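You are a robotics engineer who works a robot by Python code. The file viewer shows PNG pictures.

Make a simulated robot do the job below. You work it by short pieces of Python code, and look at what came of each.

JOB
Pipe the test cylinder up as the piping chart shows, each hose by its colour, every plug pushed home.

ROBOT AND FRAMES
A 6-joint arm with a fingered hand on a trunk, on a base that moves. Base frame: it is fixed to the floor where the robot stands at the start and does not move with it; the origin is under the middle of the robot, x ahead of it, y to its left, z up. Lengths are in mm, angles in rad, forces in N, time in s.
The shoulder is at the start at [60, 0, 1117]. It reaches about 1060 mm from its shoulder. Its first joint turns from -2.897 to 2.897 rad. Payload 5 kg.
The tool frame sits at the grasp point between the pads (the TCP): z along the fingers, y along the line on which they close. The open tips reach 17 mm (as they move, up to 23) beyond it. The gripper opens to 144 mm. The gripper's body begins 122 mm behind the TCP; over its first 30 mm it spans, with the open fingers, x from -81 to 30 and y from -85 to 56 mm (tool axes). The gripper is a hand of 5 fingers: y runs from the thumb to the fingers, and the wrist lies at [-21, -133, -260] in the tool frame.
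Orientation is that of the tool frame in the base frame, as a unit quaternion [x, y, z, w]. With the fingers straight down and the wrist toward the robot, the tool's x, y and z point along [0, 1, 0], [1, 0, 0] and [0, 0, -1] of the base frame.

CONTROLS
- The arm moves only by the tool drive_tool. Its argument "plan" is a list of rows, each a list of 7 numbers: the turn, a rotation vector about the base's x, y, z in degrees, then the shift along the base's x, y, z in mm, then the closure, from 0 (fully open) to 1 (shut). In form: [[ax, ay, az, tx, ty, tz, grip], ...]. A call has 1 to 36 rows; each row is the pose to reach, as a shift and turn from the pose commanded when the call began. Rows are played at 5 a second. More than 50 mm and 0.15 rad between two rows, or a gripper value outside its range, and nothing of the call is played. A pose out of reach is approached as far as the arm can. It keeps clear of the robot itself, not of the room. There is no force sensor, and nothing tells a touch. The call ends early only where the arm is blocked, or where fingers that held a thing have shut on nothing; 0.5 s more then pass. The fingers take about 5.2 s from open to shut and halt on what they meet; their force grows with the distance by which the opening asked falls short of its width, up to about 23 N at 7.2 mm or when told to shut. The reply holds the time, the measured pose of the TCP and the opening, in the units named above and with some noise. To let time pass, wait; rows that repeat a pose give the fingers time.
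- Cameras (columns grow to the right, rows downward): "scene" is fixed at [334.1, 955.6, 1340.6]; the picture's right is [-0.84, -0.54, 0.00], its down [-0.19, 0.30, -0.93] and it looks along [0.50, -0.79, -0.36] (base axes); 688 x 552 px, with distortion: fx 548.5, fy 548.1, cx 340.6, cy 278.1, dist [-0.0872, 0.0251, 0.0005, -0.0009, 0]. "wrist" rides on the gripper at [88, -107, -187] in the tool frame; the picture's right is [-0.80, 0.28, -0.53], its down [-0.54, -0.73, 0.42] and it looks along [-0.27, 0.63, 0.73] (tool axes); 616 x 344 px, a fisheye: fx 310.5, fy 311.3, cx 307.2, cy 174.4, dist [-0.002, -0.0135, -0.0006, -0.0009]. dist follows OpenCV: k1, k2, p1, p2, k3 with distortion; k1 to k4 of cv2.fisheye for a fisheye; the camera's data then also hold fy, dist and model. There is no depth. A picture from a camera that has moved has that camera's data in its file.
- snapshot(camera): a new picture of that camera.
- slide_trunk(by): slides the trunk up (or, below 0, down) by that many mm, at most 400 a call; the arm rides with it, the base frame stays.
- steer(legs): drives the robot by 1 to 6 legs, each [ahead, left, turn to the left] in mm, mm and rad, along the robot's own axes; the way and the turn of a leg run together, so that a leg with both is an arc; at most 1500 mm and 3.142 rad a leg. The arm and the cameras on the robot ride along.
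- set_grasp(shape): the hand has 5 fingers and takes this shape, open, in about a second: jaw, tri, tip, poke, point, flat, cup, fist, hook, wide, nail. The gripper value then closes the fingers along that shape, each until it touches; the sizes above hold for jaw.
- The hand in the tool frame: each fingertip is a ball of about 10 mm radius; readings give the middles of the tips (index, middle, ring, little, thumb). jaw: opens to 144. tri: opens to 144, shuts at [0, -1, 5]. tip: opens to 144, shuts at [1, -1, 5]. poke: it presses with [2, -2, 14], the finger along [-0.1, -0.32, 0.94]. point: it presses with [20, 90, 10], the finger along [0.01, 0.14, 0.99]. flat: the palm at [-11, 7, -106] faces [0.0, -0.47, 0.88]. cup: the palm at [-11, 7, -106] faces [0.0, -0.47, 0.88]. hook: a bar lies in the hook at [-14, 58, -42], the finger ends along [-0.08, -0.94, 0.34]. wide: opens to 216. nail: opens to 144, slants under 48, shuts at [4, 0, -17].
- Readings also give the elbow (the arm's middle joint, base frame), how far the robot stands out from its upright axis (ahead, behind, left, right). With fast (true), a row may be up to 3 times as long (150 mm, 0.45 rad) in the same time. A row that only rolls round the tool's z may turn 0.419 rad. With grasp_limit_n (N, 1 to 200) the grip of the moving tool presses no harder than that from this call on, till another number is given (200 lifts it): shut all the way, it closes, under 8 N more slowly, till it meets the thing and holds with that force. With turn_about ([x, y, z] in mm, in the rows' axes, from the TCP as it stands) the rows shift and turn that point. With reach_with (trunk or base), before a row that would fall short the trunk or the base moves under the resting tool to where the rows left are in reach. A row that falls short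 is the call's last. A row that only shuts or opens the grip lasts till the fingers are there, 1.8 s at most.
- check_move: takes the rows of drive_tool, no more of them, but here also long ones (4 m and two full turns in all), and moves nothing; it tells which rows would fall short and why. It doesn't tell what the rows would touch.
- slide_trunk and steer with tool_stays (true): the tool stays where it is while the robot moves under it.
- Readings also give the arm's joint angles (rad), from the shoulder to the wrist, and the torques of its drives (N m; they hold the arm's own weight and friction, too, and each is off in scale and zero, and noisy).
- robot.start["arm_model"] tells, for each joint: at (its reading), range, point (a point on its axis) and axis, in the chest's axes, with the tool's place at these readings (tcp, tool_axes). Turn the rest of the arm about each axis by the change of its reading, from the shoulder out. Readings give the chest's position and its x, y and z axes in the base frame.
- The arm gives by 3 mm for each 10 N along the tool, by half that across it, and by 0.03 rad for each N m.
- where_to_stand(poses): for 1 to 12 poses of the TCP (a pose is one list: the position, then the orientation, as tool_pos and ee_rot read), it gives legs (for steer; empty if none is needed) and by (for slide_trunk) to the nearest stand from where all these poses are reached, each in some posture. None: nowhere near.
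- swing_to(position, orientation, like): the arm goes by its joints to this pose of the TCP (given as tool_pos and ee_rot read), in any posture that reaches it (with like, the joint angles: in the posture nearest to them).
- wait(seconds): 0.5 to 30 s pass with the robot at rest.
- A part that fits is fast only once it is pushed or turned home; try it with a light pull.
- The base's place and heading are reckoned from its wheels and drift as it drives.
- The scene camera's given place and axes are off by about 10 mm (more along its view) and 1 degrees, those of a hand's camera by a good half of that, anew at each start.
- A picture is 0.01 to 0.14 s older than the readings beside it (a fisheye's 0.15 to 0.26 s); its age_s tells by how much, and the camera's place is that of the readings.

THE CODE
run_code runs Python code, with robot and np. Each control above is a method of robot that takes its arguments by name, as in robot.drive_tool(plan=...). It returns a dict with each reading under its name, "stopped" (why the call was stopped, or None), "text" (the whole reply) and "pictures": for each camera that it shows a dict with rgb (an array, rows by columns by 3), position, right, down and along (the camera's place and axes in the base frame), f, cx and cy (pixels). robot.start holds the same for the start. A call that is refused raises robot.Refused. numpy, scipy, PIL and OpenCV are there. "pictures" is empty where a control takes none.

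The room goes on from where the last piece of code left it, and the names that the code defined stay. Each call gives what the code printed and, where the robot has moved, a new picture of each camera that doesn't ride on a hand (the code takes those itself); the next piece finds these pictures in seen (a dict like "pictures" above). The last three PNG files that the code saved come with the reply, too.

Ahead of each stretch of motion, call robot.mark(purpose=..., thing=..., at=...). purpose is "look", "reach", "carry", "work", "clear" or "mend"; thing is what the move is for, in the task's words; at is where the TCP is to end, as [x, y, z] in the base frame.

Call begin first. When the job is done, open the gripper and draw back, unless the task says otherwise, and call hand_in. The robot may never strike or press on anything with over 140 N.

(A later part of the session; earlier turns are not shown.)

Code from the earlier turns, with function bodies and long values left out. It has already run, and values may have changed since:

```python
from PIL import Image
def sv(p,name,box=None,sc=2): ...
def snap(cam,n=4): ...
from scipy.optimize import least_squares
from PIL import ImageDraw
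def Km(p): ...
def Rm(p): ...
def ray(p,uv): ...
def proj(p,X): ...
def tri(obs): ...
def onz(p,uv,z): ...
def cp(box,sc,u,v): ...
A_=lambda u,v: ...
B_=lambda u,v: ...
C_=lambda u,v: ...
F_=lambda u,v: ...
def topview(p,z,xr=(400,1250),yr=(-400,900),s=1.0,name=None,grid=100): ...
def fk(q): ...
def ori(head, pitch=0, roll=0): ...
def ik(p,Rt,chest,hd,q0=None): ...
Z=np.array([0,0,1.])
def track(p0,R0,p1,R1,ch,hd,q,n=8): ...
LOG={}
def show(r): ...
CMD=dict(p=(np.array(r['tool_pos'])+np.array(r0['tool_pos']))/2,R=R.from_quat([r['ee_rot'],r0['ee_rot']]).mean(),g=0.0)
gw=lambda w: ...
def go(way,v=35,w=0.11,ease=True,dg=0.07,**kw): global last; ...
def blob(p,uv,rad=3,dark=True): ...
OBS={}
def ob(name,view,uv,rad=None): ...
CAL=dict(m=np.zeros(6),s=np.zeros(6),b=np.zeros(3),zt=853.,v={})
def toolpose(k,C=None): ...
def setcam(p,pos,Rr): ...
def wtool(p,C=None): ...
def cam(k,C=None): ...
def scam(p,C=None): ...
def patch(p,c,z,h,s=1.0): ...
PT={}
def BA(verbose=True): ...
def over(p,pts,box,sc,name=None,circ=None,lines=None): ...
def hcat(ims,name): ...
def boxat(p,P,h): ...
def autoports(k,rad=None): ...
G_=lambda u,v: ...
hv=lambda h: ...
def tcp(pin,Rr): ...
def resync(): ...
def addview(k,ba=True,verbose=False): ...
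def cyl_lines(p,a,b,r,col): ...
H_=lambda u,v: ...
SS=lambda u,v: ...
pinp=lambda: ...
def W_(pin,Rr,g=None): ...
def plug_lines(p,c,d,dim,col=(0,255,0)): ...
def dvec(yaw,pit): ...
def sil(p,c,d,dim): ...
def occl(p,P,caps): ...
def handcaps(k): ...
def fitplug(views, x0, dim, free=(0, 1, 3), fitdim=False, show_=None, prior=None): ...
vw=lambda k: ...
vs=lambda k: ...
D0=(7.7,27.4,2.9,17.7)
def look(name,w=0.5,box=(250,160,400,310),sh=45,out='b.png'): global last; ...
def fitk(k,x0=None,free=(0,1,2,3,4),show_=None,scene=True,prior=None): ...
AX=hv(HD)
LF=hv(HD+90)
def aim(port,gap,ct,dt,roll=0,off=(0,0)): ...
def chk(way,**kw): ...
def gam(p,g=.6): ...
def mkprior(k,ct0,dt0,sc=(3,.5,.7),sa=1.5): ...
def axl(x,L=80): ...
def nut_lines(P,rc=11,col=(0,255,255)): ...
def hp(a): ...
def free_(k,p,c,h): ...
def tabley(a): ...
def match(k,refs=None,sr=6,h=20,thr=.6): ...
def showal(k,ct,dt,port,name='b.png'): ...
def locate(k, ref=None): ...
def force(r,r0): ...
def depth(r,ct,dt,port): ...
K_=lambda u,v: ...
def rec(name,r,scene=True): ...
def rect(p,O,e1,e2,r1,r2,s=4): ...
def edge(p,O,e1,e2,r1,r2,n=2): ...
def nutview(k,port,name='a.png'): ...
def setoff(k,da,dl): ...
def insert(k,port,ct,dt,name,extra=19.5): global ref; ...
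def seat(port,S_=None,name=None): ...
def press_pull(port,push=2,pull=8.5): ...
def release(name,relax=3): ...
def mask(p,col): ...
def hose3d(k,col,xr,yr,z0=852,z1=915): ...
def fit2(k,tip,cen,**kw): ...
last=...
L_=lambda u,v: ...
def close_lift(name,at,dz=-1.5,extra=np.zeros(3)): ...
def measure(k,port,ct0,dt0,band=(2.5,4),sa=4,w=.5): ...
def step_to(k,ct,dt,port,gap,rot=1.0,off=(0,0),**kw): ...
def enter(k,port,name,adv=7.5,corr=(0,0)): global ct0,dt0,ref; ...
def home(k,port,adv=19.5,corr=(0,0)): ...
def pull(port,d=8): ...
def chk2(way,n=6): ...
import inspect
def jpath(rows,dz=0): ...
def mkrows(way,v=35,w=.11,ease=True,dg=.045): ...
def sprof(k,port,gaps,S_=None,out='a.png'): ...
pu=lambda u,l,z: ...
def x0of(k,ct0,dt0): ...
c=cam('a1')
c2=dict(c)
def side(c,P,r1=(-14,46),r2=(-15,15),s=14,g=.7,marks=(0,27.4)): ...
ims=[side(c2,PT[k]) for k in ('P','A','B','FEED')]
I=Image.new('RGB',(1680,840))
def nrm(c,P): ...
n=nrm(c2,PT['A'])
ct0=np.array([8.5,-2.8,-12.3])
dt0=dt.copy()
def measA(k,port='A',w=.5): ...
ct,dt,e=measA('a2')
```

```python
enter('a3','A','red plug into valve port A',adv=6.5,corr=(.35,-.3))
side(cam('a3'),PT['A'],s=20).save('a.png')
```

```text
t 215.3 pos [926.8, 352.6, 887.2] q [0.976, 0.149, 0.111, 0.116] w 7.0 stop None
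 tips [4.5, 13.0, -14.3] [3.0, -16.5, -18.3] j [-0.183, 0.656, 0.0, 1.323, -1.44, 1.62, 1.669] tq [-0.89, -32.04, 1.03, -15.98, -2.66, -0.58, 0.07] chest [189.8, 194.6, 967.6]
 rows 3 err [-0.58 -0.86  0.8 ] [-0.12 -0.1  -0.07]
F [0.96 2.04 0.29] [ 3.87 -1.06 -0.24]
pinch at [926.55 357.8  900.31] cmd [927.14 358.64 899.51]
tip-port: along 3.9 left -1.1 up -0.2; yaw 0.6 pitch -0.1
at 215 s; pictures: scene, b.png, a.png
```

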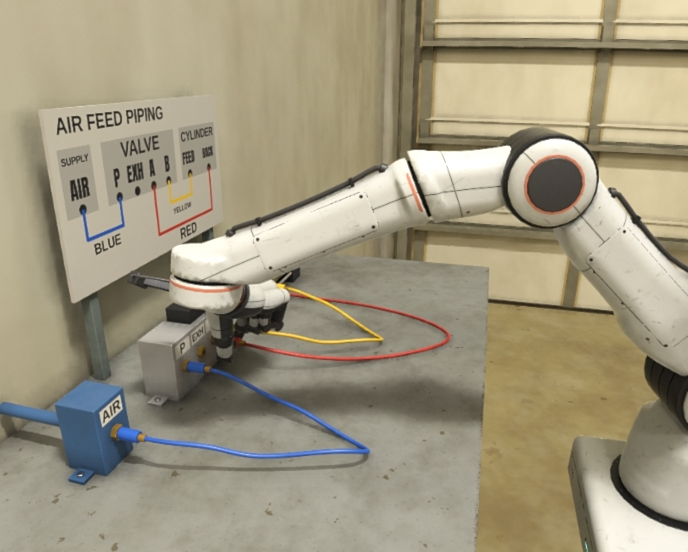

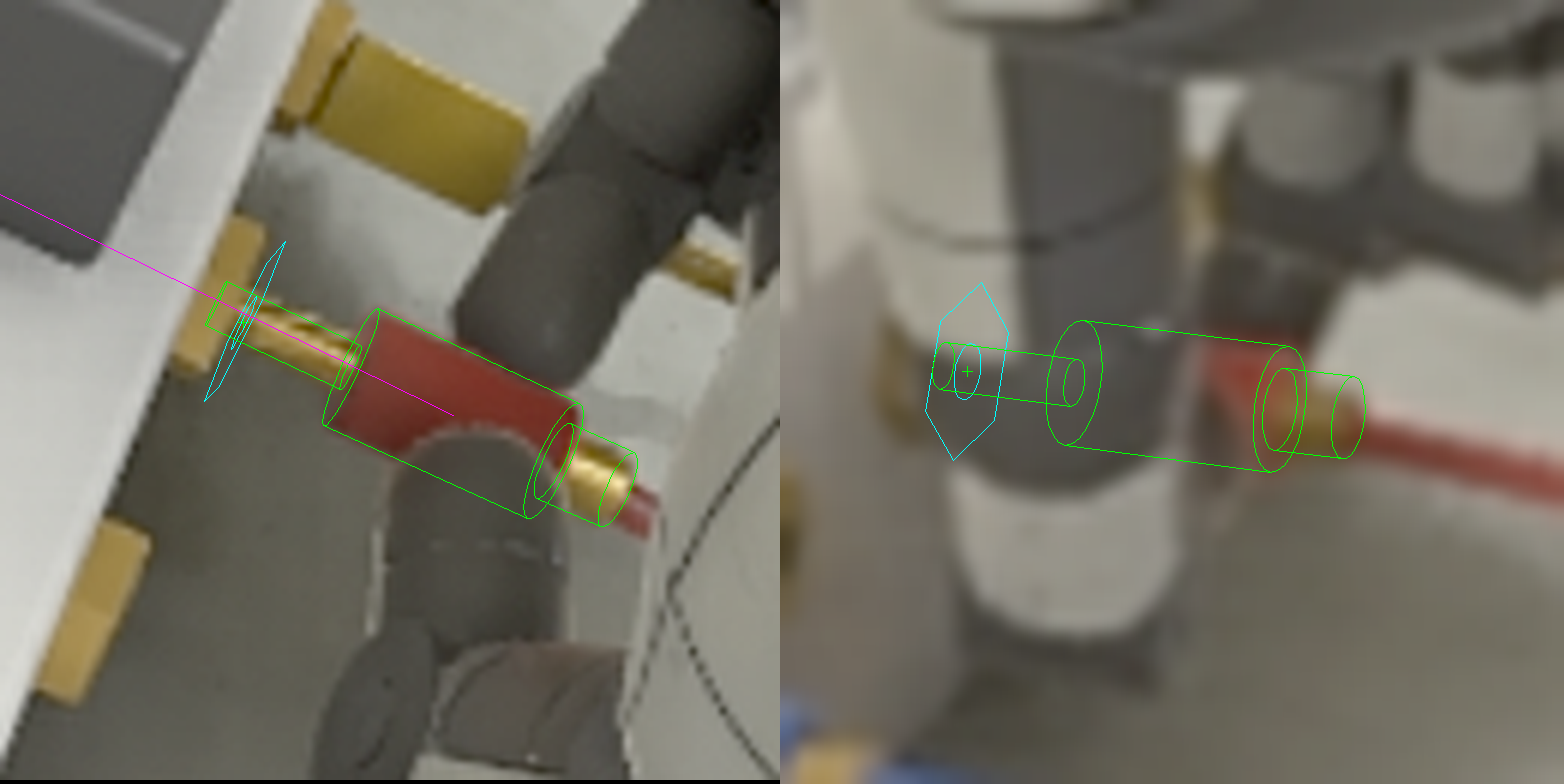

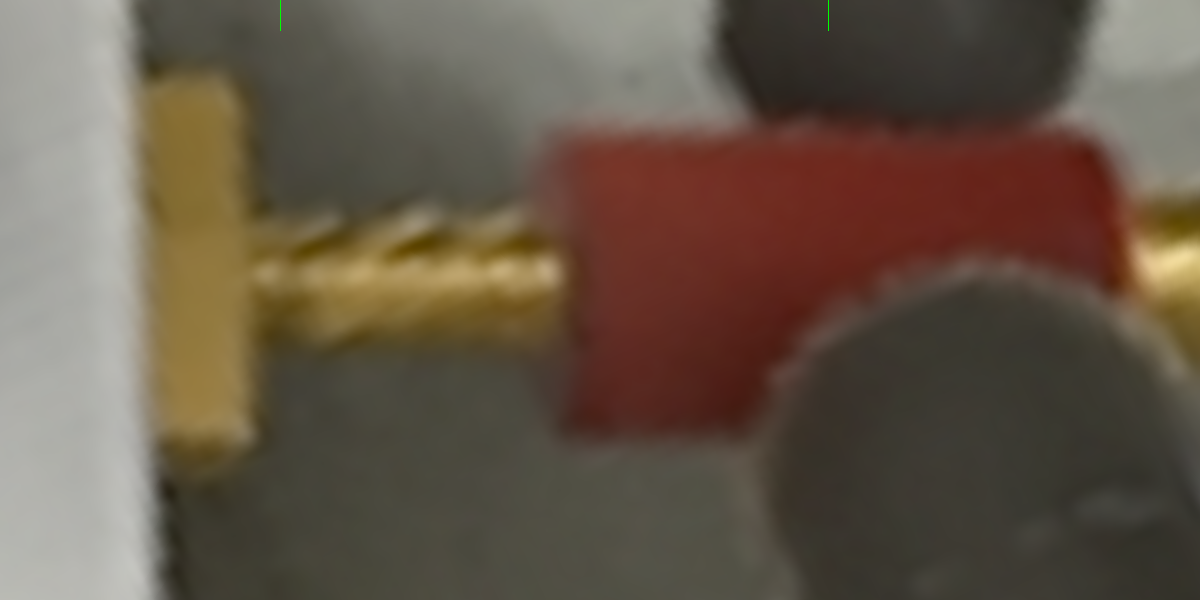

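```python
home('a4','A',adv=20.5)
side(cam('a4'),PT['A'],r2=(-15,45),s=14).save('c.png')
```

```text
t 217.1 pos [943.5, 359.9, 887.7] q [0.976, 0.147, 0.113, 0.115] w 7.1 stop None
 tips [4.5, 12.1, -15.7] [0.9, -16.7, -17.8] j [-0.178, 0.712, 0.0, 1.23, -1.443, 1.642, 1.632] tq [-2.01, -32.35, 0.25, -19.07, -3.48, -3.41, 0.49] chest [187.7, 195.3, 966.7]
 rows 7 err [-3.46  0.38  1.3 ] [ 0.05 -0.33 -0.26]
F [14.5   2.59 -2.08] [21.95  0.84  0.45]
pinch at [943.22 365.06 900.82] cmd [946.73 364.7  899.51]
tip-port: along 21.9 left 0.8 up 0.4; yaw 0.4 pitch 0.1
at 217 s; pictures: scene, b.png, a.png, c.png
```

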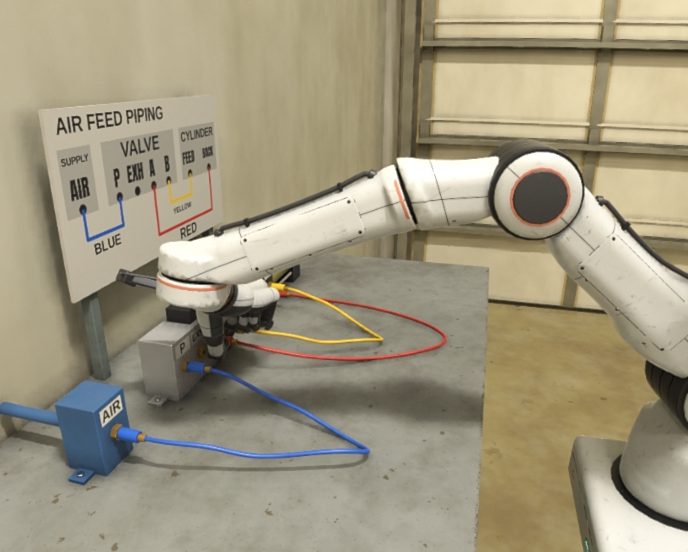

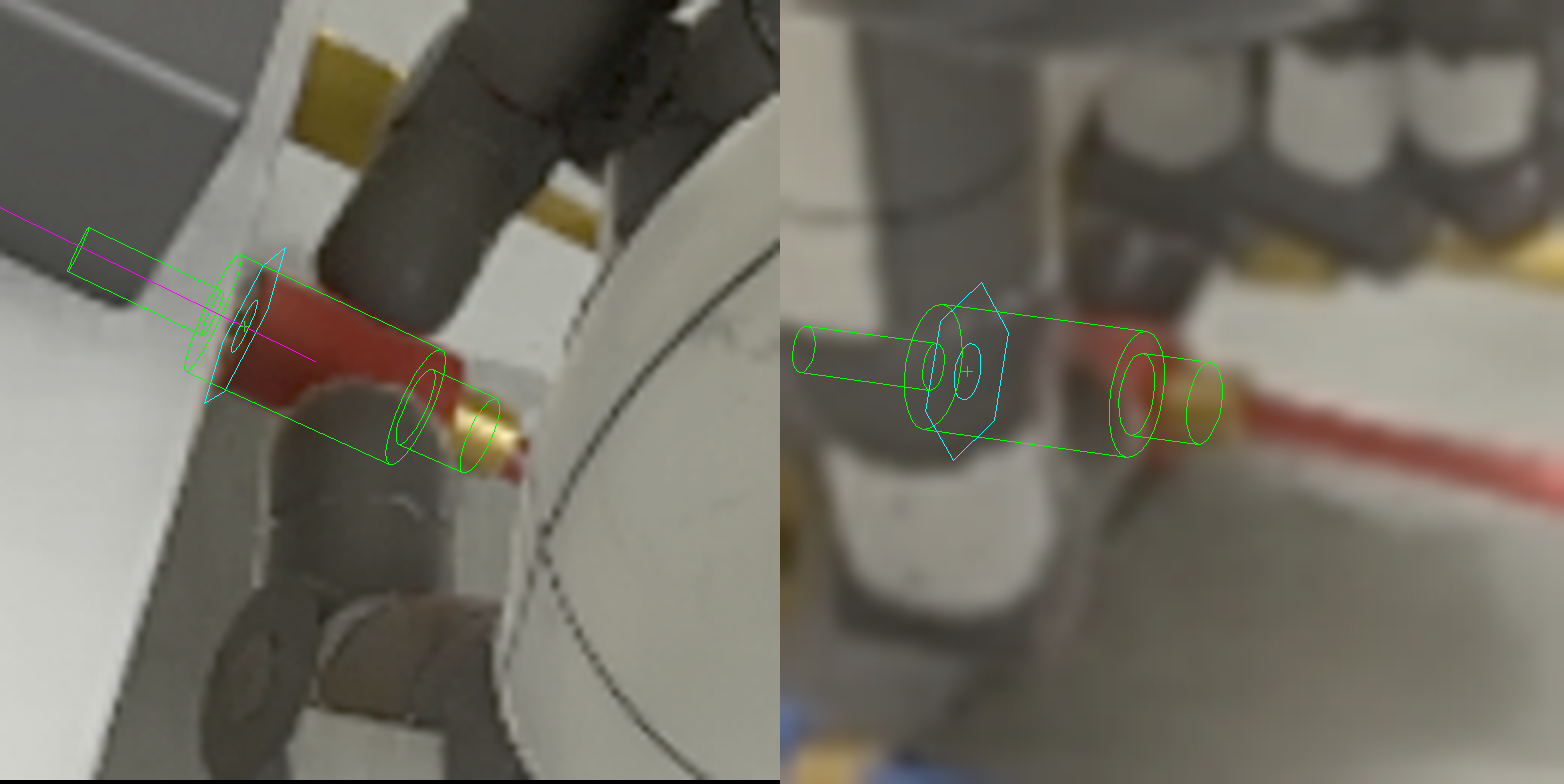

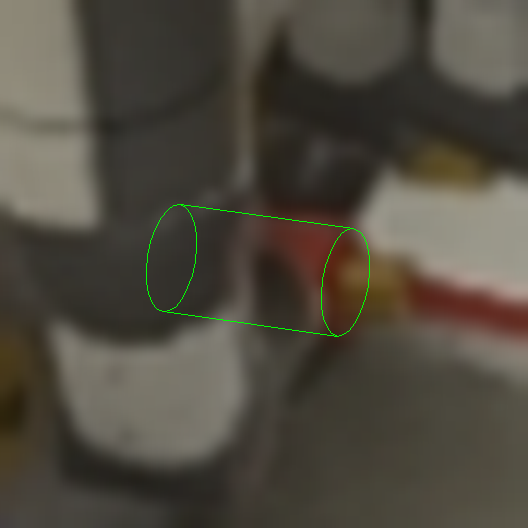

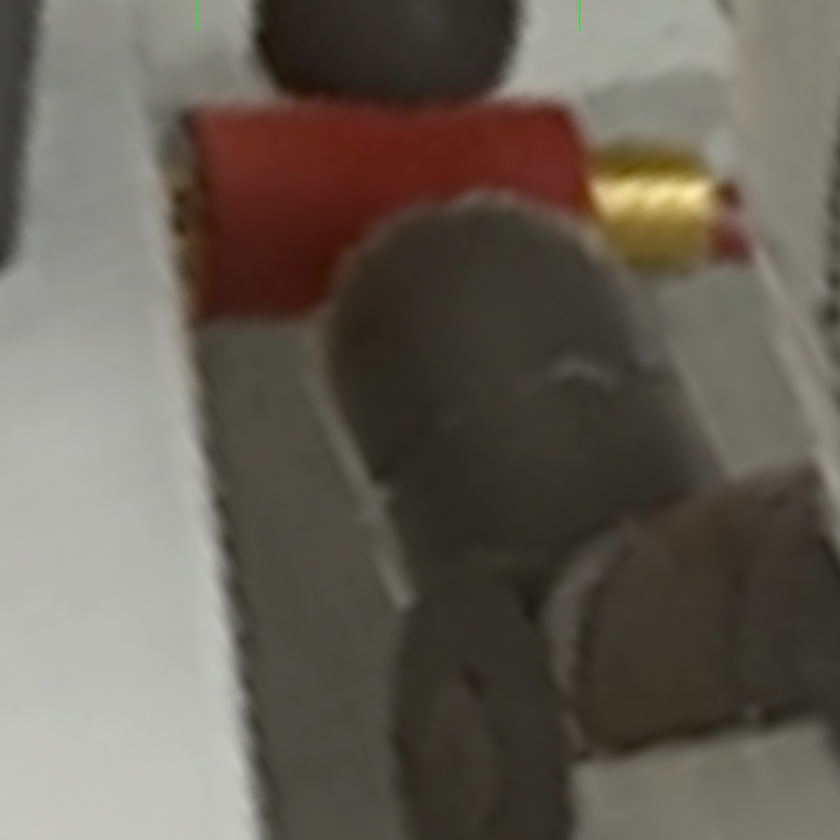

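```python
pull('A',9.5)
S=snap('scene',12); sv(gam(S,.8),'b.png',(220,240,480,380),7)
```

```text
t 218.1 pos [941.0, 358.7, 887.7] q [0.975, 0.15, 0.111, 0.116] w 6.9 stop None
 tips [6.1, 12.4, -16.0] [2.8, -17.2, -18.6] j [-0.18, 0.695, 0.0, 1.258, -1.445, 1.632, 1.639] tq [0.5, -32.32, 0.7, -12.86, -1.63, 1.96, -0.23] chest [191.0, 195.6, 966.6]
 rows 3 err [3.12 1.99 1.3 ] [-0.14 -0.1   0.06]
F [-10.82   1.21   1.12] [19.23  0.66  0.25]
at 218 s; pictures: scene, a.png, b.png
```

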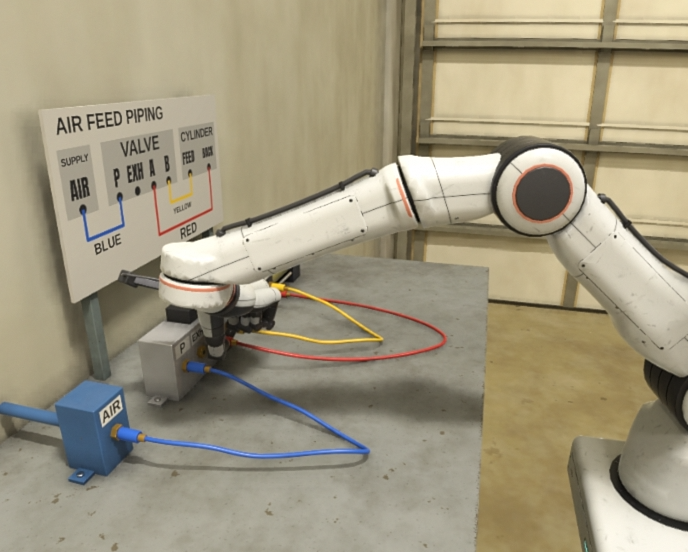

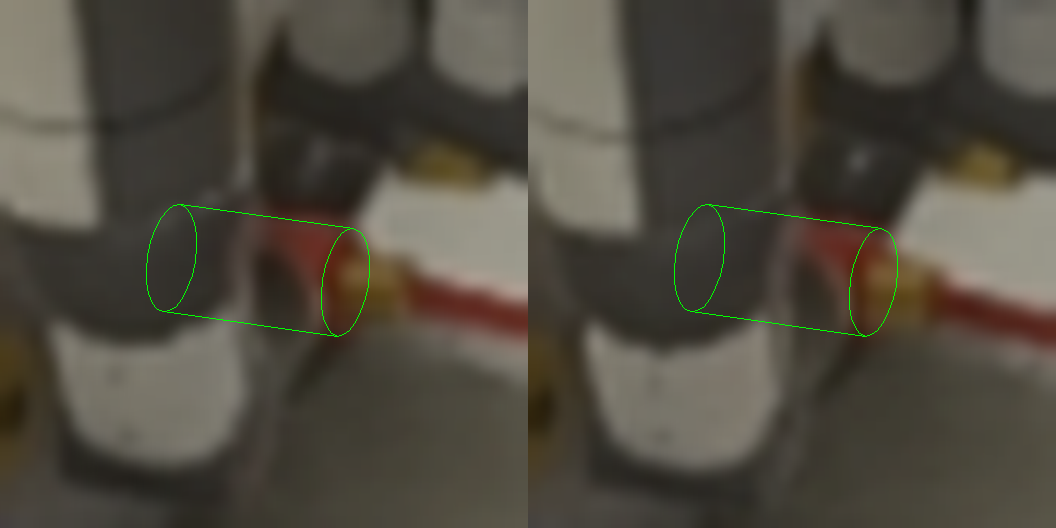

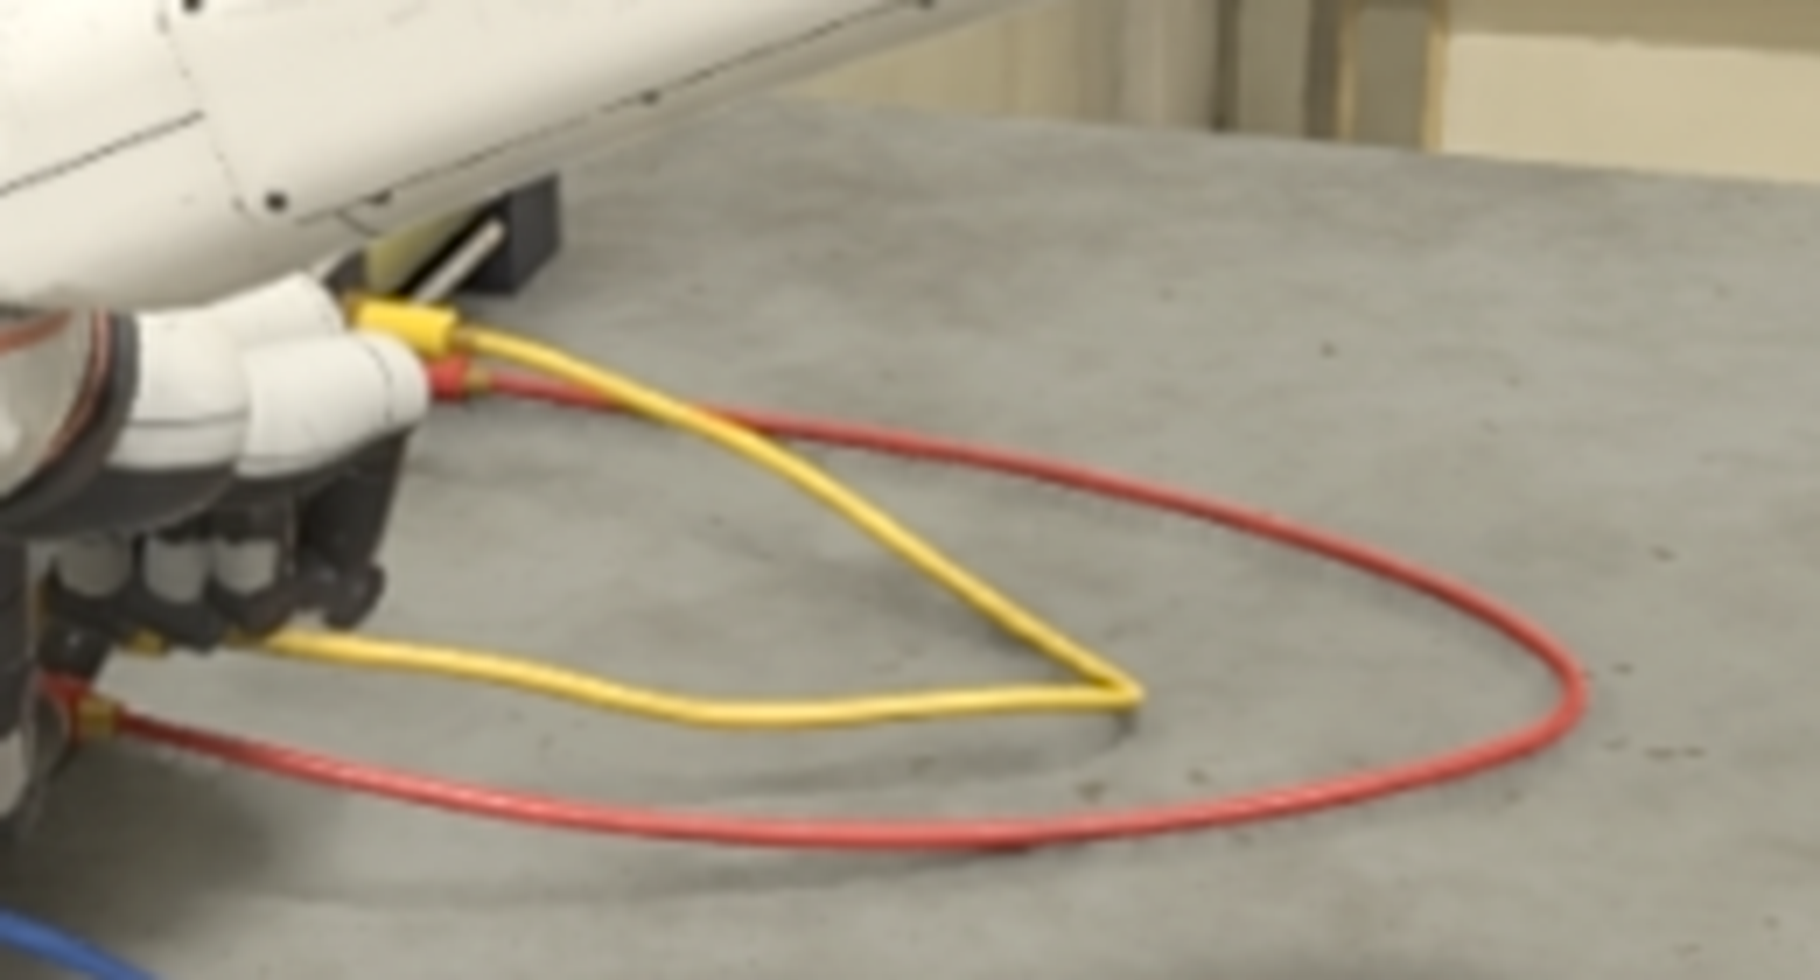

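```python
c=scam(S); U=np.array([AX,LF,Z])
for uv,z in [((478,378),858.2),((560,392),855),((780,428),853.5),((900,447),853.5),((1000,466),853.5),((1150,498),853.5),((1300,538),853.5),((1450,595),853.5),((1578,690),853.5),((1400,785),853.5),((1100,830),853.5)]:
    q=onz(c,(np.array(uv)+.5)/7-.5+[220,240],z); print(q,U@q)
print(last['text'])
ch=np.array(last['chest position']); q0=np.array([.4,.7,0,1.2,-.5,1.4,.8])
for sh in (150,200,250,300):
    print(sh,[ik(*aim('BACK',-24,ct0,dt0,rl),ch+sh*hv(18.26-90),.3187,q0) for rl in (25,40)])
```

```text
[1042.75   60.18  858.2 ] [1013.92 -250.86  858.2 ]
[1018.01   49.25  855.  ] [ 987.05 -253.98  855.  ]
[943.84  32.87 853.5 ] [ 911.35 -247.7   853.5 ]
[903.86  25.35 853.5 ] [ 870.94 -243.06  853.5 ]
[870.    21.35 853.5 ] [ 837.4  -236.87  853.5 ]
[819.34  17.82 853.5 ] [ 787.97 -225.26  853.5 ]
[767.94  19.58 853.5 ] [ 739.39 -208.38  853.5 ]
[714.04  31.82 853.5 ] [ 691.52 -180.76  853.5 ]
[659.56  68.46 853.5 ] [ 650.31 -129.64  853.5 ]
[678.04 144.05 853.5 ] [690.31 -62.89 853.5 ]
[732.54 206.56 853.5 ] [760.86 -19.3  853.5 ]
time: 218.1
tool_pos: [941.0, 358.7, 887.7]
ee_rot: [0.975, 0.15, 0.111, 0.116]
grip_width: 6.9
shape: nail
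fingertips: [[6.1, 12.4, -16.0], [-12.0, -2.6, -84.2], [-35.8, -6.0, -93.7], [-52.9, -7.1, -101.9], [2.8, -17.2, -18.6]]
joint angles: [-0.18, 0.695, 0.0, 1.258, -1.445, 1.632, 1.639]
joint torques: [0.5, -32.32, 0.7, -12.86, -1.63, 1.96, -0.23]
elbow: [469.7, 337.7, 1212.6]
joints allow a turn about the tool's z of: [0.698, -1.396]
trunk travel left (down, up): [-377.0, 213.0]
robot x, y, heading: [188.8, 193.6, 0.317]
stands out: [837.0, 319.0, 319.0, 319.0]
chest position: [191.0, 195.6, 966.6]
chest axes: [[0.9496, 0.3134, -0.0022], [-0.3134, 0.9496, -0.0006], [0.0019, 0.0012, 1.0]]
150 [(array([ 0.49,  0.96,  0.  ,  0.62, -0.62,  1.61,  0.76]), np.float64(0.00016578444412076594)), (array([ 0.57,  1.2 , -0.  ,  0.21, -0.55,  1.99,  0.52]), np.float64(11.543045711846418))]
200 [(array([ 0.42,  0.84,  0.  ,  0.84, -0.59,  1.51,  0.88]), np.float64(6.184544900751474e-05)), (array([ 0.51,  1.03,  0.  ,  0.51, -0.48,  1.83,  0.64]), np.float64(0.0002956438299134257))]
250 [(array([ 0.36,  0.75, -0.  ,  0.98, -0.59,  1.45,  0.98]), np.float64(2.6100281065500366e-05)), (array([ 0.45,  0.88,  0.  ,  0.78, -0.41,  1.66,  0.76]), np.float64(9.213325422982218e-05))]
300 [(array([ 0.29,  0.69, -0.  ,  1.08, -0.59,  1.42,  1.07]), np.float64(1.7045774898323927e-05)), (array([ 0.39,  0.78,  0.  ,  0.94, -0.38,  1.57,  0.86]), np.float64(3.958696727850506e-05))]
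at 218 s; pictures: none, as the robot has not moved
```

```python
w1=release('red plug in valve port A',relax=3.5)
way=[w1,W_(pu(950,55,955),ori(14,8,-8)),W_(pu(900,48,965),ori(10,0,-3),gw(24))]
go(way,v=18,w=.08)
look('a5',out=None)
fp=[pu(232+319*np.cos(a),-171+319*np.sin(a),z) for z in (0,) for a in np.linspace(0,2*np.pi,40)]
s_=scam(LOG['a5']['S']); over(s_,[],(0,0,688,552),1.6,'a.png',lines=[(fp,(0,255,0))])
sv(LOG['a5']['W'],'b.png',None,2.5); hcat([seat(k,LOG['a5']['S']) for k in ('P','A','B')],'c.png')
locate('a5')
```

```text
t 218.8 pos [940.9, 358.4, 887.6] q [0.976, 0.149, 0.11, 0.116] w 9.8 stop None
 tips [3.6, 14.1, -15.3] [2.4, -18.5, -18.3] j [-0.18, 0.702, 0.0, 1.248, -1.443, 1.637, 1.634] tq [0.8, -32.47, 0.65, -14.36, -2.42, -0.25, 0.03] chest [187.4, 195.0, 967.1]
 rows 1 err [-0.33  0.65  1.2 ] [-0.13  0.01 -0.09]
t 219.5 pos [940.8, 358.5, 888.4] q [0.976, 0.149, 0.11, 0.116] w 27.9 stop None
 tips [3.2, 24.1, -15.8] [3.3, -24.7, -18.1] j [-0.178, 0.7, 0.0, 1.25, -1.443, 1.635, 1.635] tq [-0.08, -33.28, 0.62, -15.35, -2.71, -0.33, 0.05] chest [187.7, 195.0, 967.1]
 rows 1 err [-0.43  0.75  2.  ] [-0.13  0.01 -0.09]
t 221.8 pos [841.5, 310.9, 950.8] q [0.996, 0.089, 0.002, 0.026] w 24.8 stop None
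 tips [2.8, 22.0, -15.7] [3.1, -23.5, -17.1] j [-0.091, 0.456, 0.0, 1.363, -1.26, 1.845, 1.325] tq [-0.52, -27.92, 0.85, -15.72, -2.36, -0.46, 0.04] chest [187.5, 194.8, 967.1]
 rows 9 err [-0.7   1.74 -0.8 ] [0.01 0.04 0.21]
t 222.3 pos [841.4, 310.9, 951.1] q [0.996, 0.088, 0.001, 0.026] w 24.8 stop None
 tips [2.8, 22.0, -15.7] [3.1, -23.5, -17.1] j [-0.091, 0.457, 0.0, 1.361, -1.262, 1.848, 1.321] tq [0.78, -27.94, 1.04, -15.87, -2.36, -0.48, 0.13] chest [187.5, 194.8, 967.1]
pinch at [844.78 313.74 964.5 ] cmd [845.56 311.99 965.  ]
locate 22 [-0.67  0.57  0.45  0.21  0.12 -0.94] 1.19
at 222 s; pictures: scene, a.png, b.png, c.png
```

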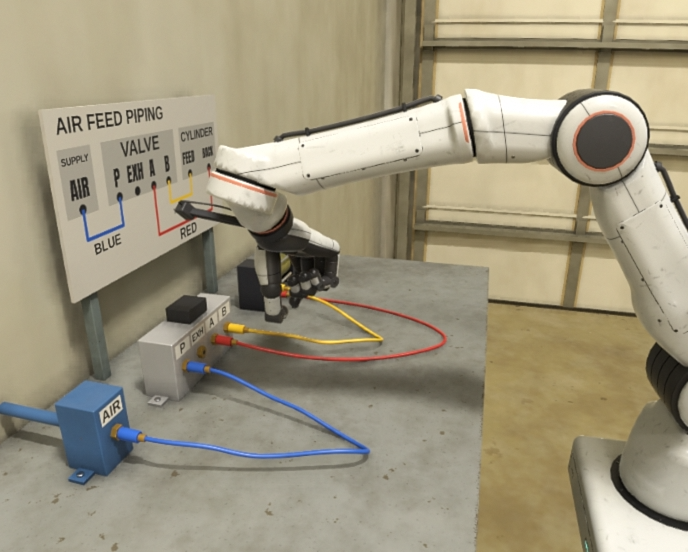

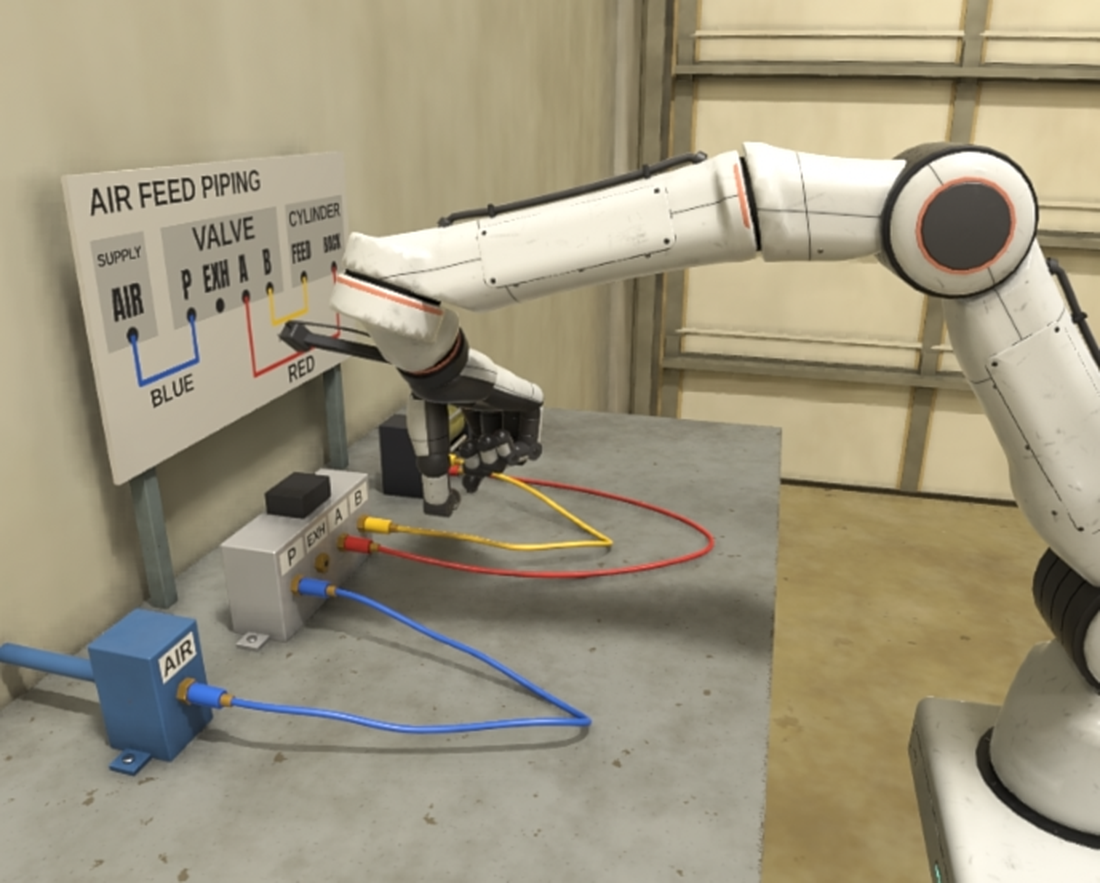

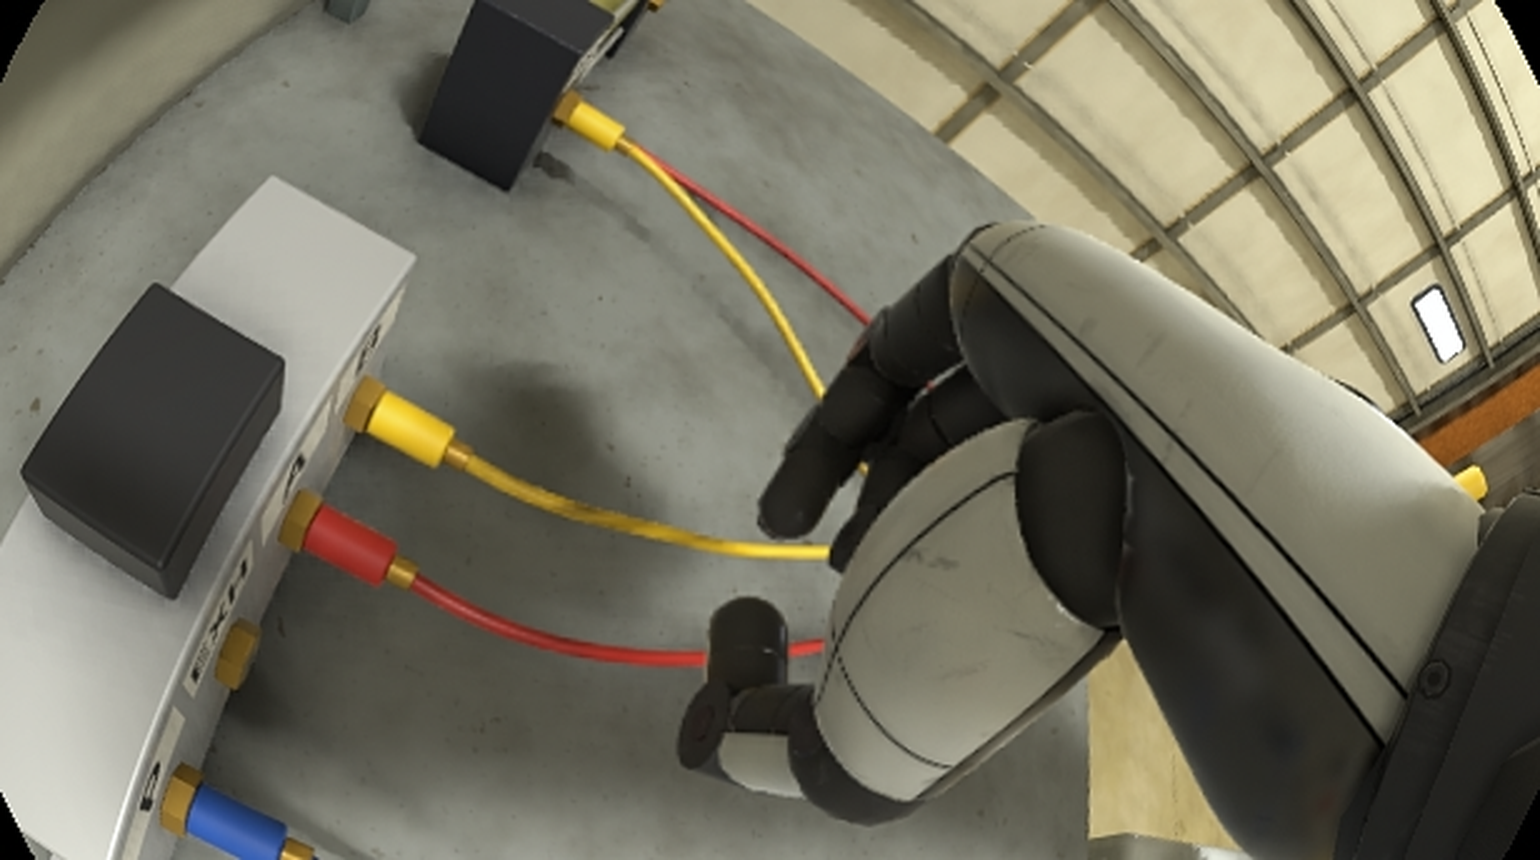

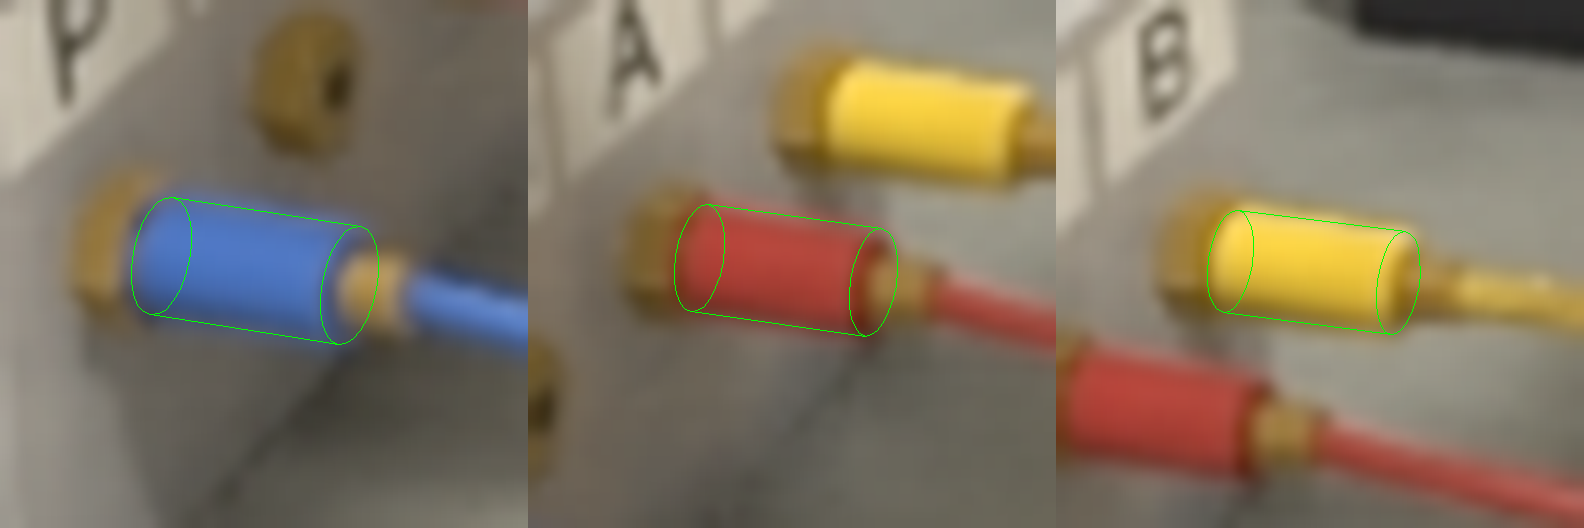

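```python
fp0=[pu(238+319*np.cos(a),129+319*np.sin(a),100) for a in np.linspace(0,2*np.pi,40)]
fp=[pu(232+319*np.cos(a),-171+319*np.sin(a),100) for a in np.linspace(0,2*np.pi,40)]
hcat([over(cam(k),[],(0,0,616,344),1.5,lines=[(fp,(0,255,0)),(fp0,(255,0,0))]) for k in ('h5','h4')],'a.png')
hcat([over(cam(k),[],(0,0,616,344),1.5,lines=[(fp,(0,255,0)),(fp0,(255,0,0))]) for k in ('0','h2')],'b.png')
```

```text
at 222 s; pictures: a.png, b.png
```

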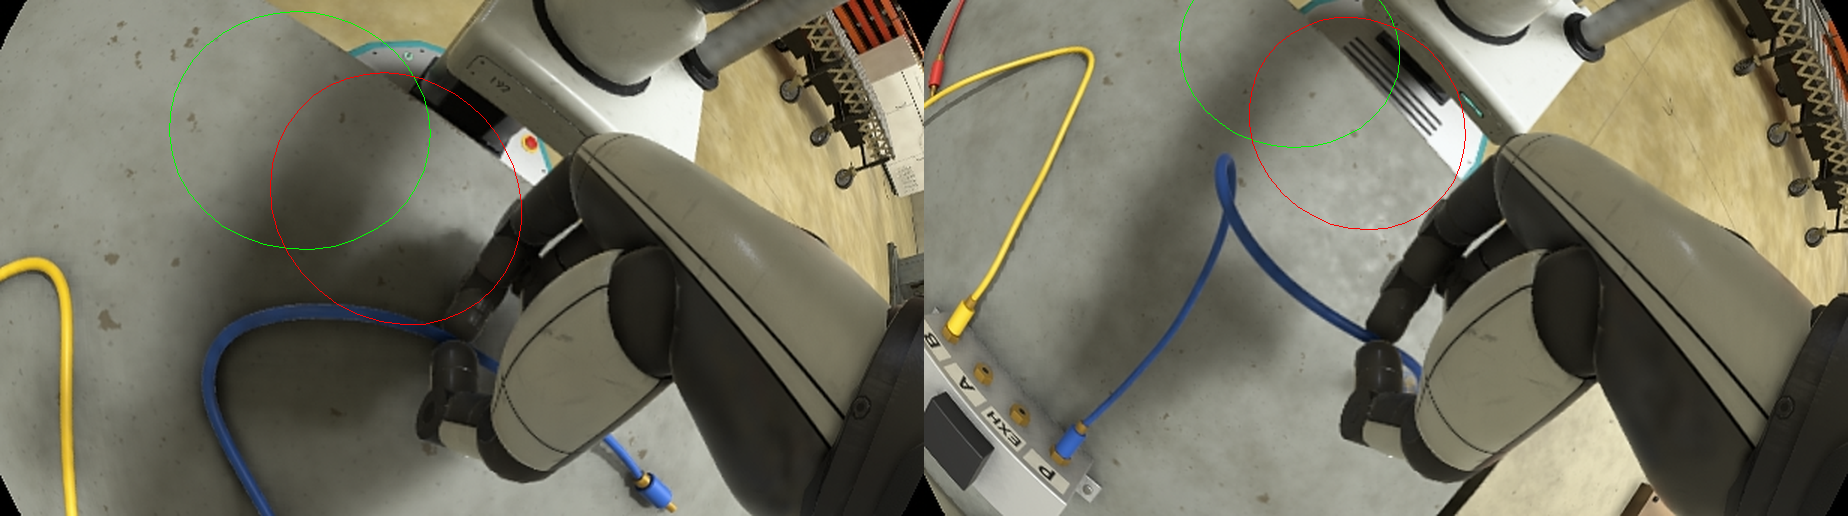

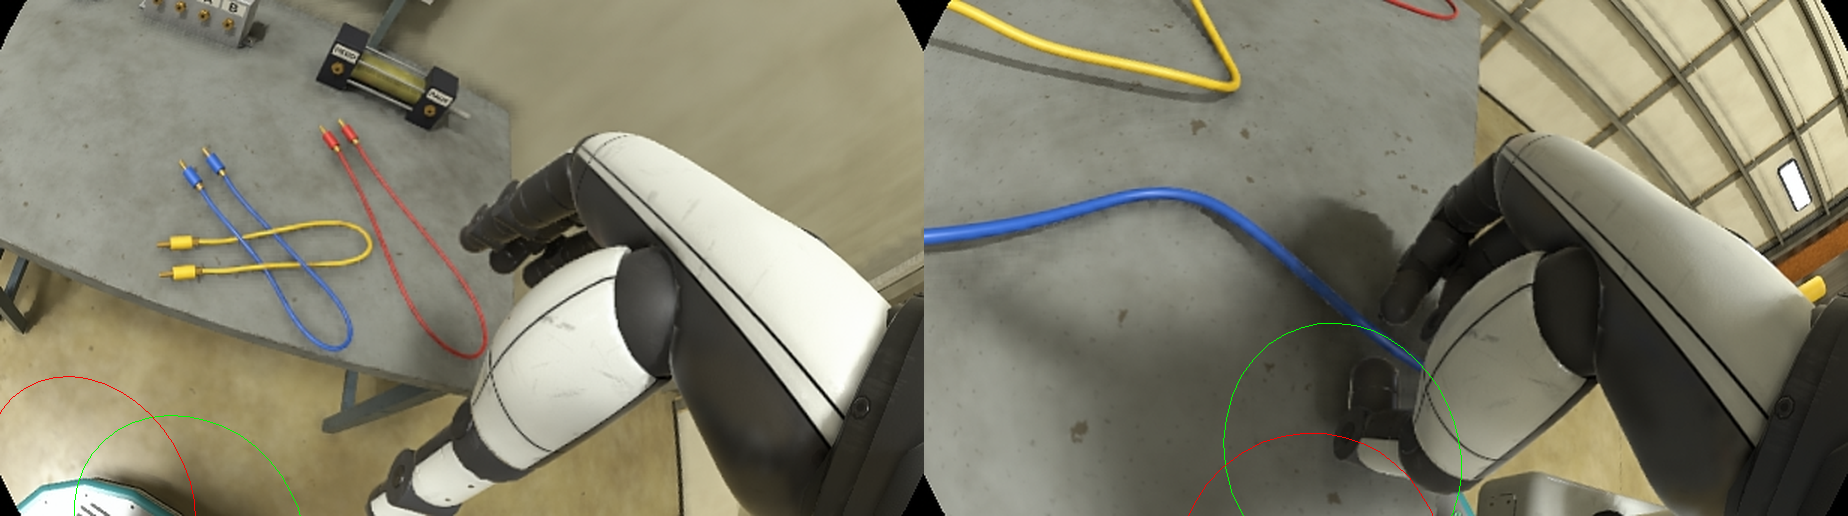

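```python
robot.mark(purpose='reach',thing='free end of the red hose',at=[float(v) for v in pu(890,-245,843).round()])
b0=np.array(last['robot x, y, heading']); cmd0=dict(CMD)
last=robot.steer(legs=[[-8,-300,0]]); show(last); print(last['robot x, y, heading'],last['stopped'])
look('k0',out=None); print(last['robot x, y, heading'])
c=cam('k0'); over(c,[PT['FEED'],PT['BACK']],(0,0,616,344),2.5,'b.png',lines=nut_lines(PT['BACK'])+plug_lines(c,PT['FEED']-13.5*AX,AX,D0)[:4])
```

```text
t 224.5 pos [924.1, 24.5, 951.9] q [0.996, 0.088, 0.001, 0.026] w 25.2 stop None
 tips [2.8, 22.0, -15.7] [3.8, -23.1, -18.5] j [-0.091, 0.457, 0.0, 1.361, -1.26, 1.848, 1.321] tq [-0.55, -28.47, 1.6, -15.2, -2.36, -0.5, 0.21] chest [272.7, -92.1, 967.6]
[267.7, -92.5, 0.319] None
t 225.0 pos [924.1, 24.2, 951.7] q [0.996, 0.088, 0.001, 0.026] w 25.2 stop None
 tips [2.8, 22.0, -15.7] [3.8, -23.1, -18.5] j [-0.091, 0.457, 0.0, 1.361, -1.262, 1.848, 1.321] tq [0.57, -27.98, 0.4, -15.83, -2.29, -0.49, 0.11] chest [272.7, -92.3, 967.6]
pinch at [927.49  27.03 965.09] cmd [845.56 311.99 965.  ]
[267.8, -92.5, 0.319]
at 225 s; pictures: scene, b.png
```

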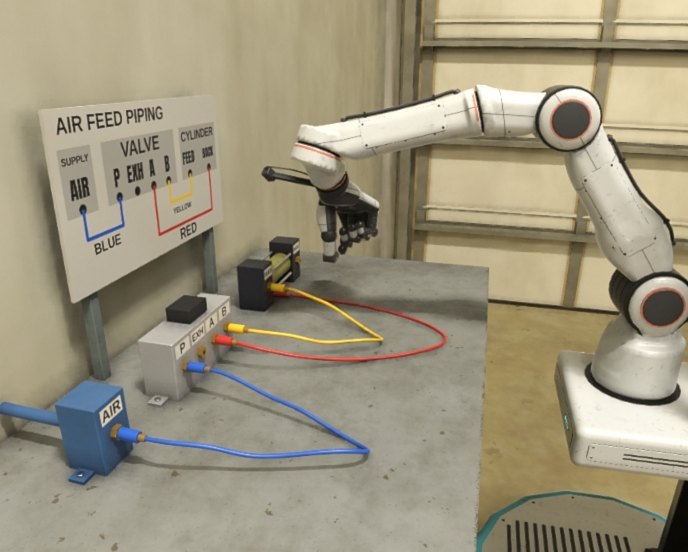

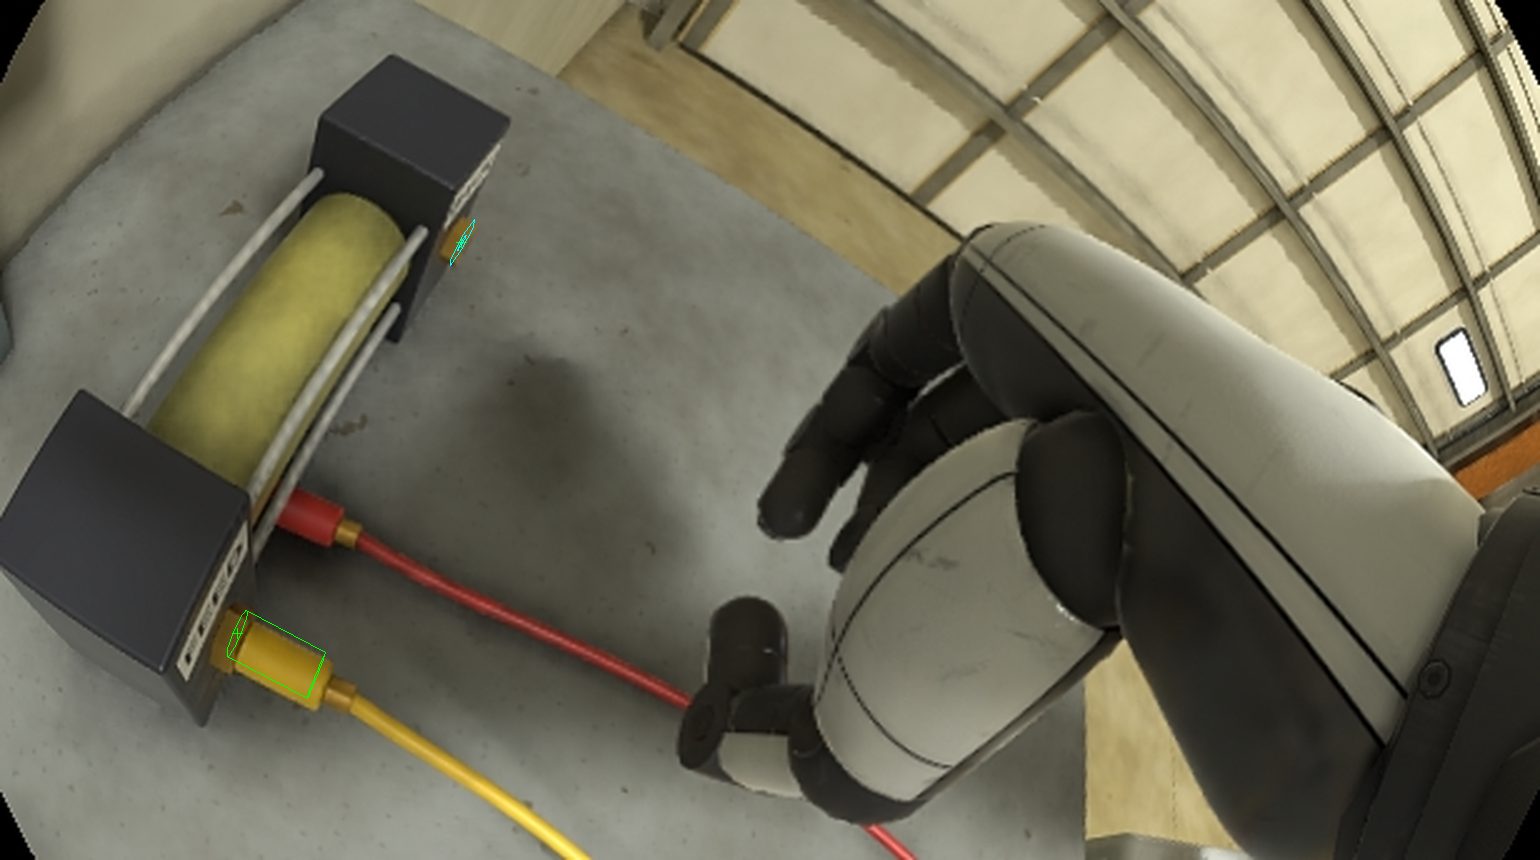

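```python
def locate2(k,sig,sr=8):
    n=match(k,sr=sr); names=[q for q in OBS if k in OBS[q] and len(OBS[q])>1]
    X=np.array([PT[q] if q in PT else onz(cam(list(OBS[q])[0]),list(OBS[q].values())[0],CAL['zt']) for q in names]); uv=np.array([OBS[q][k] for q in names])
    def f(e):
        CAL['v'][k]=e; return np.r_[((proj(cam(k),X)-uv)/.15).ravel(),e/sig]
    r=least_squares(f,CAL['v'].get(k,np.zeros(6))+1e-3,loss='soft_l1',f_scale=2,x_scale=1); CAL['v'][k]=r.x; print('locate',k,n,r.x,round(np.sqrt(np.mean(r.fun**2)),2))
for k in ('r1','r5'): locate2(k,[.7,.7,.7,2,2,2],6)
CAL['v']['k0']=np.array([2,-2,0,0,0,0.])
locate2('k0',[6,6,.7,2,2,8])
c=cam('k0'); over(c,[PT['FEED'],PT['BACK']],(0,0,308,344),3,'b.png',lines=nut_lines(PT['BACK'])+plug_lines(c,PT['FEED']-13.5*AX,AX,D0)[:4])
s_=scam(LOG['k0']['S'])
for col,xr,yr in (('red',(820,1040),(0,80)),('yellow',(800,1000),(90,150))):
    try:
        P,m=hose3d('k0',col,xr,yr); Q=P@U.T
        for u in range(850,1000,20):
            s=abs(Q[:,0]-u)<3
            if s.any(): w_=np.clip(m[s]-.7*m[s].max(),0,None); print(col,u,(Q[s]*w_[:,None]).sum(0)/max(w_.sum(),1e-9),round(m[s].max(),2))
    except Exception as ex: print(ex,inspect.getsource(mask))
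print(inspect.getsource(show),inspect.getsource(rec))
```

```text
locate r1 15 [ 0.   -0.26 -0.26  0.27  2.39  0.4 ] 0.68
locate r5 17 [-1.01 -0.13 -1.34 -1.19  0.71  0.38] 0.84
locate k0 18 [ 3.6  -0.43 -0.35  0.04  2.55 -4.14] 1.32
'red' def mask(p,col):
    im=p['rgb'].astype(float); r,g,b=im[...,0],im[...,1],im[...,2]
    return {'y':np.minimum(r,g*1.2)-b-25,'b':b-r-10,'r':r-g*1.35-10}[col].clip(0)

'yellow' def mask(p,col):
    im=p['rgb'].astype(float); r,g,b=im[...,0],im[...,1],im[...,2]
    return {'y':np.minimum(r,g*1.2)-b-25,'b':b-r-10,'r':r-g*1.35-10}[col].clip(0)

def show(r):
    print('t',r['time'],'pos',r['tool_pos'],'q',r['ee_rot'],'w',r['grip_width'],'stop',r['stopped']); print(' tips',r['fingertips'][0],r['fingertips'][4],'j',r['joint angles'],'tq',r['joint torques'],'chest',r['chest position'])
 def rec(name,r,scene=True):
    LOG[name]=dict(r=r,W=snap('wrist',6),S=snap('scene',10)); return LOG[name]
at 225 s; pictures: b.png
```

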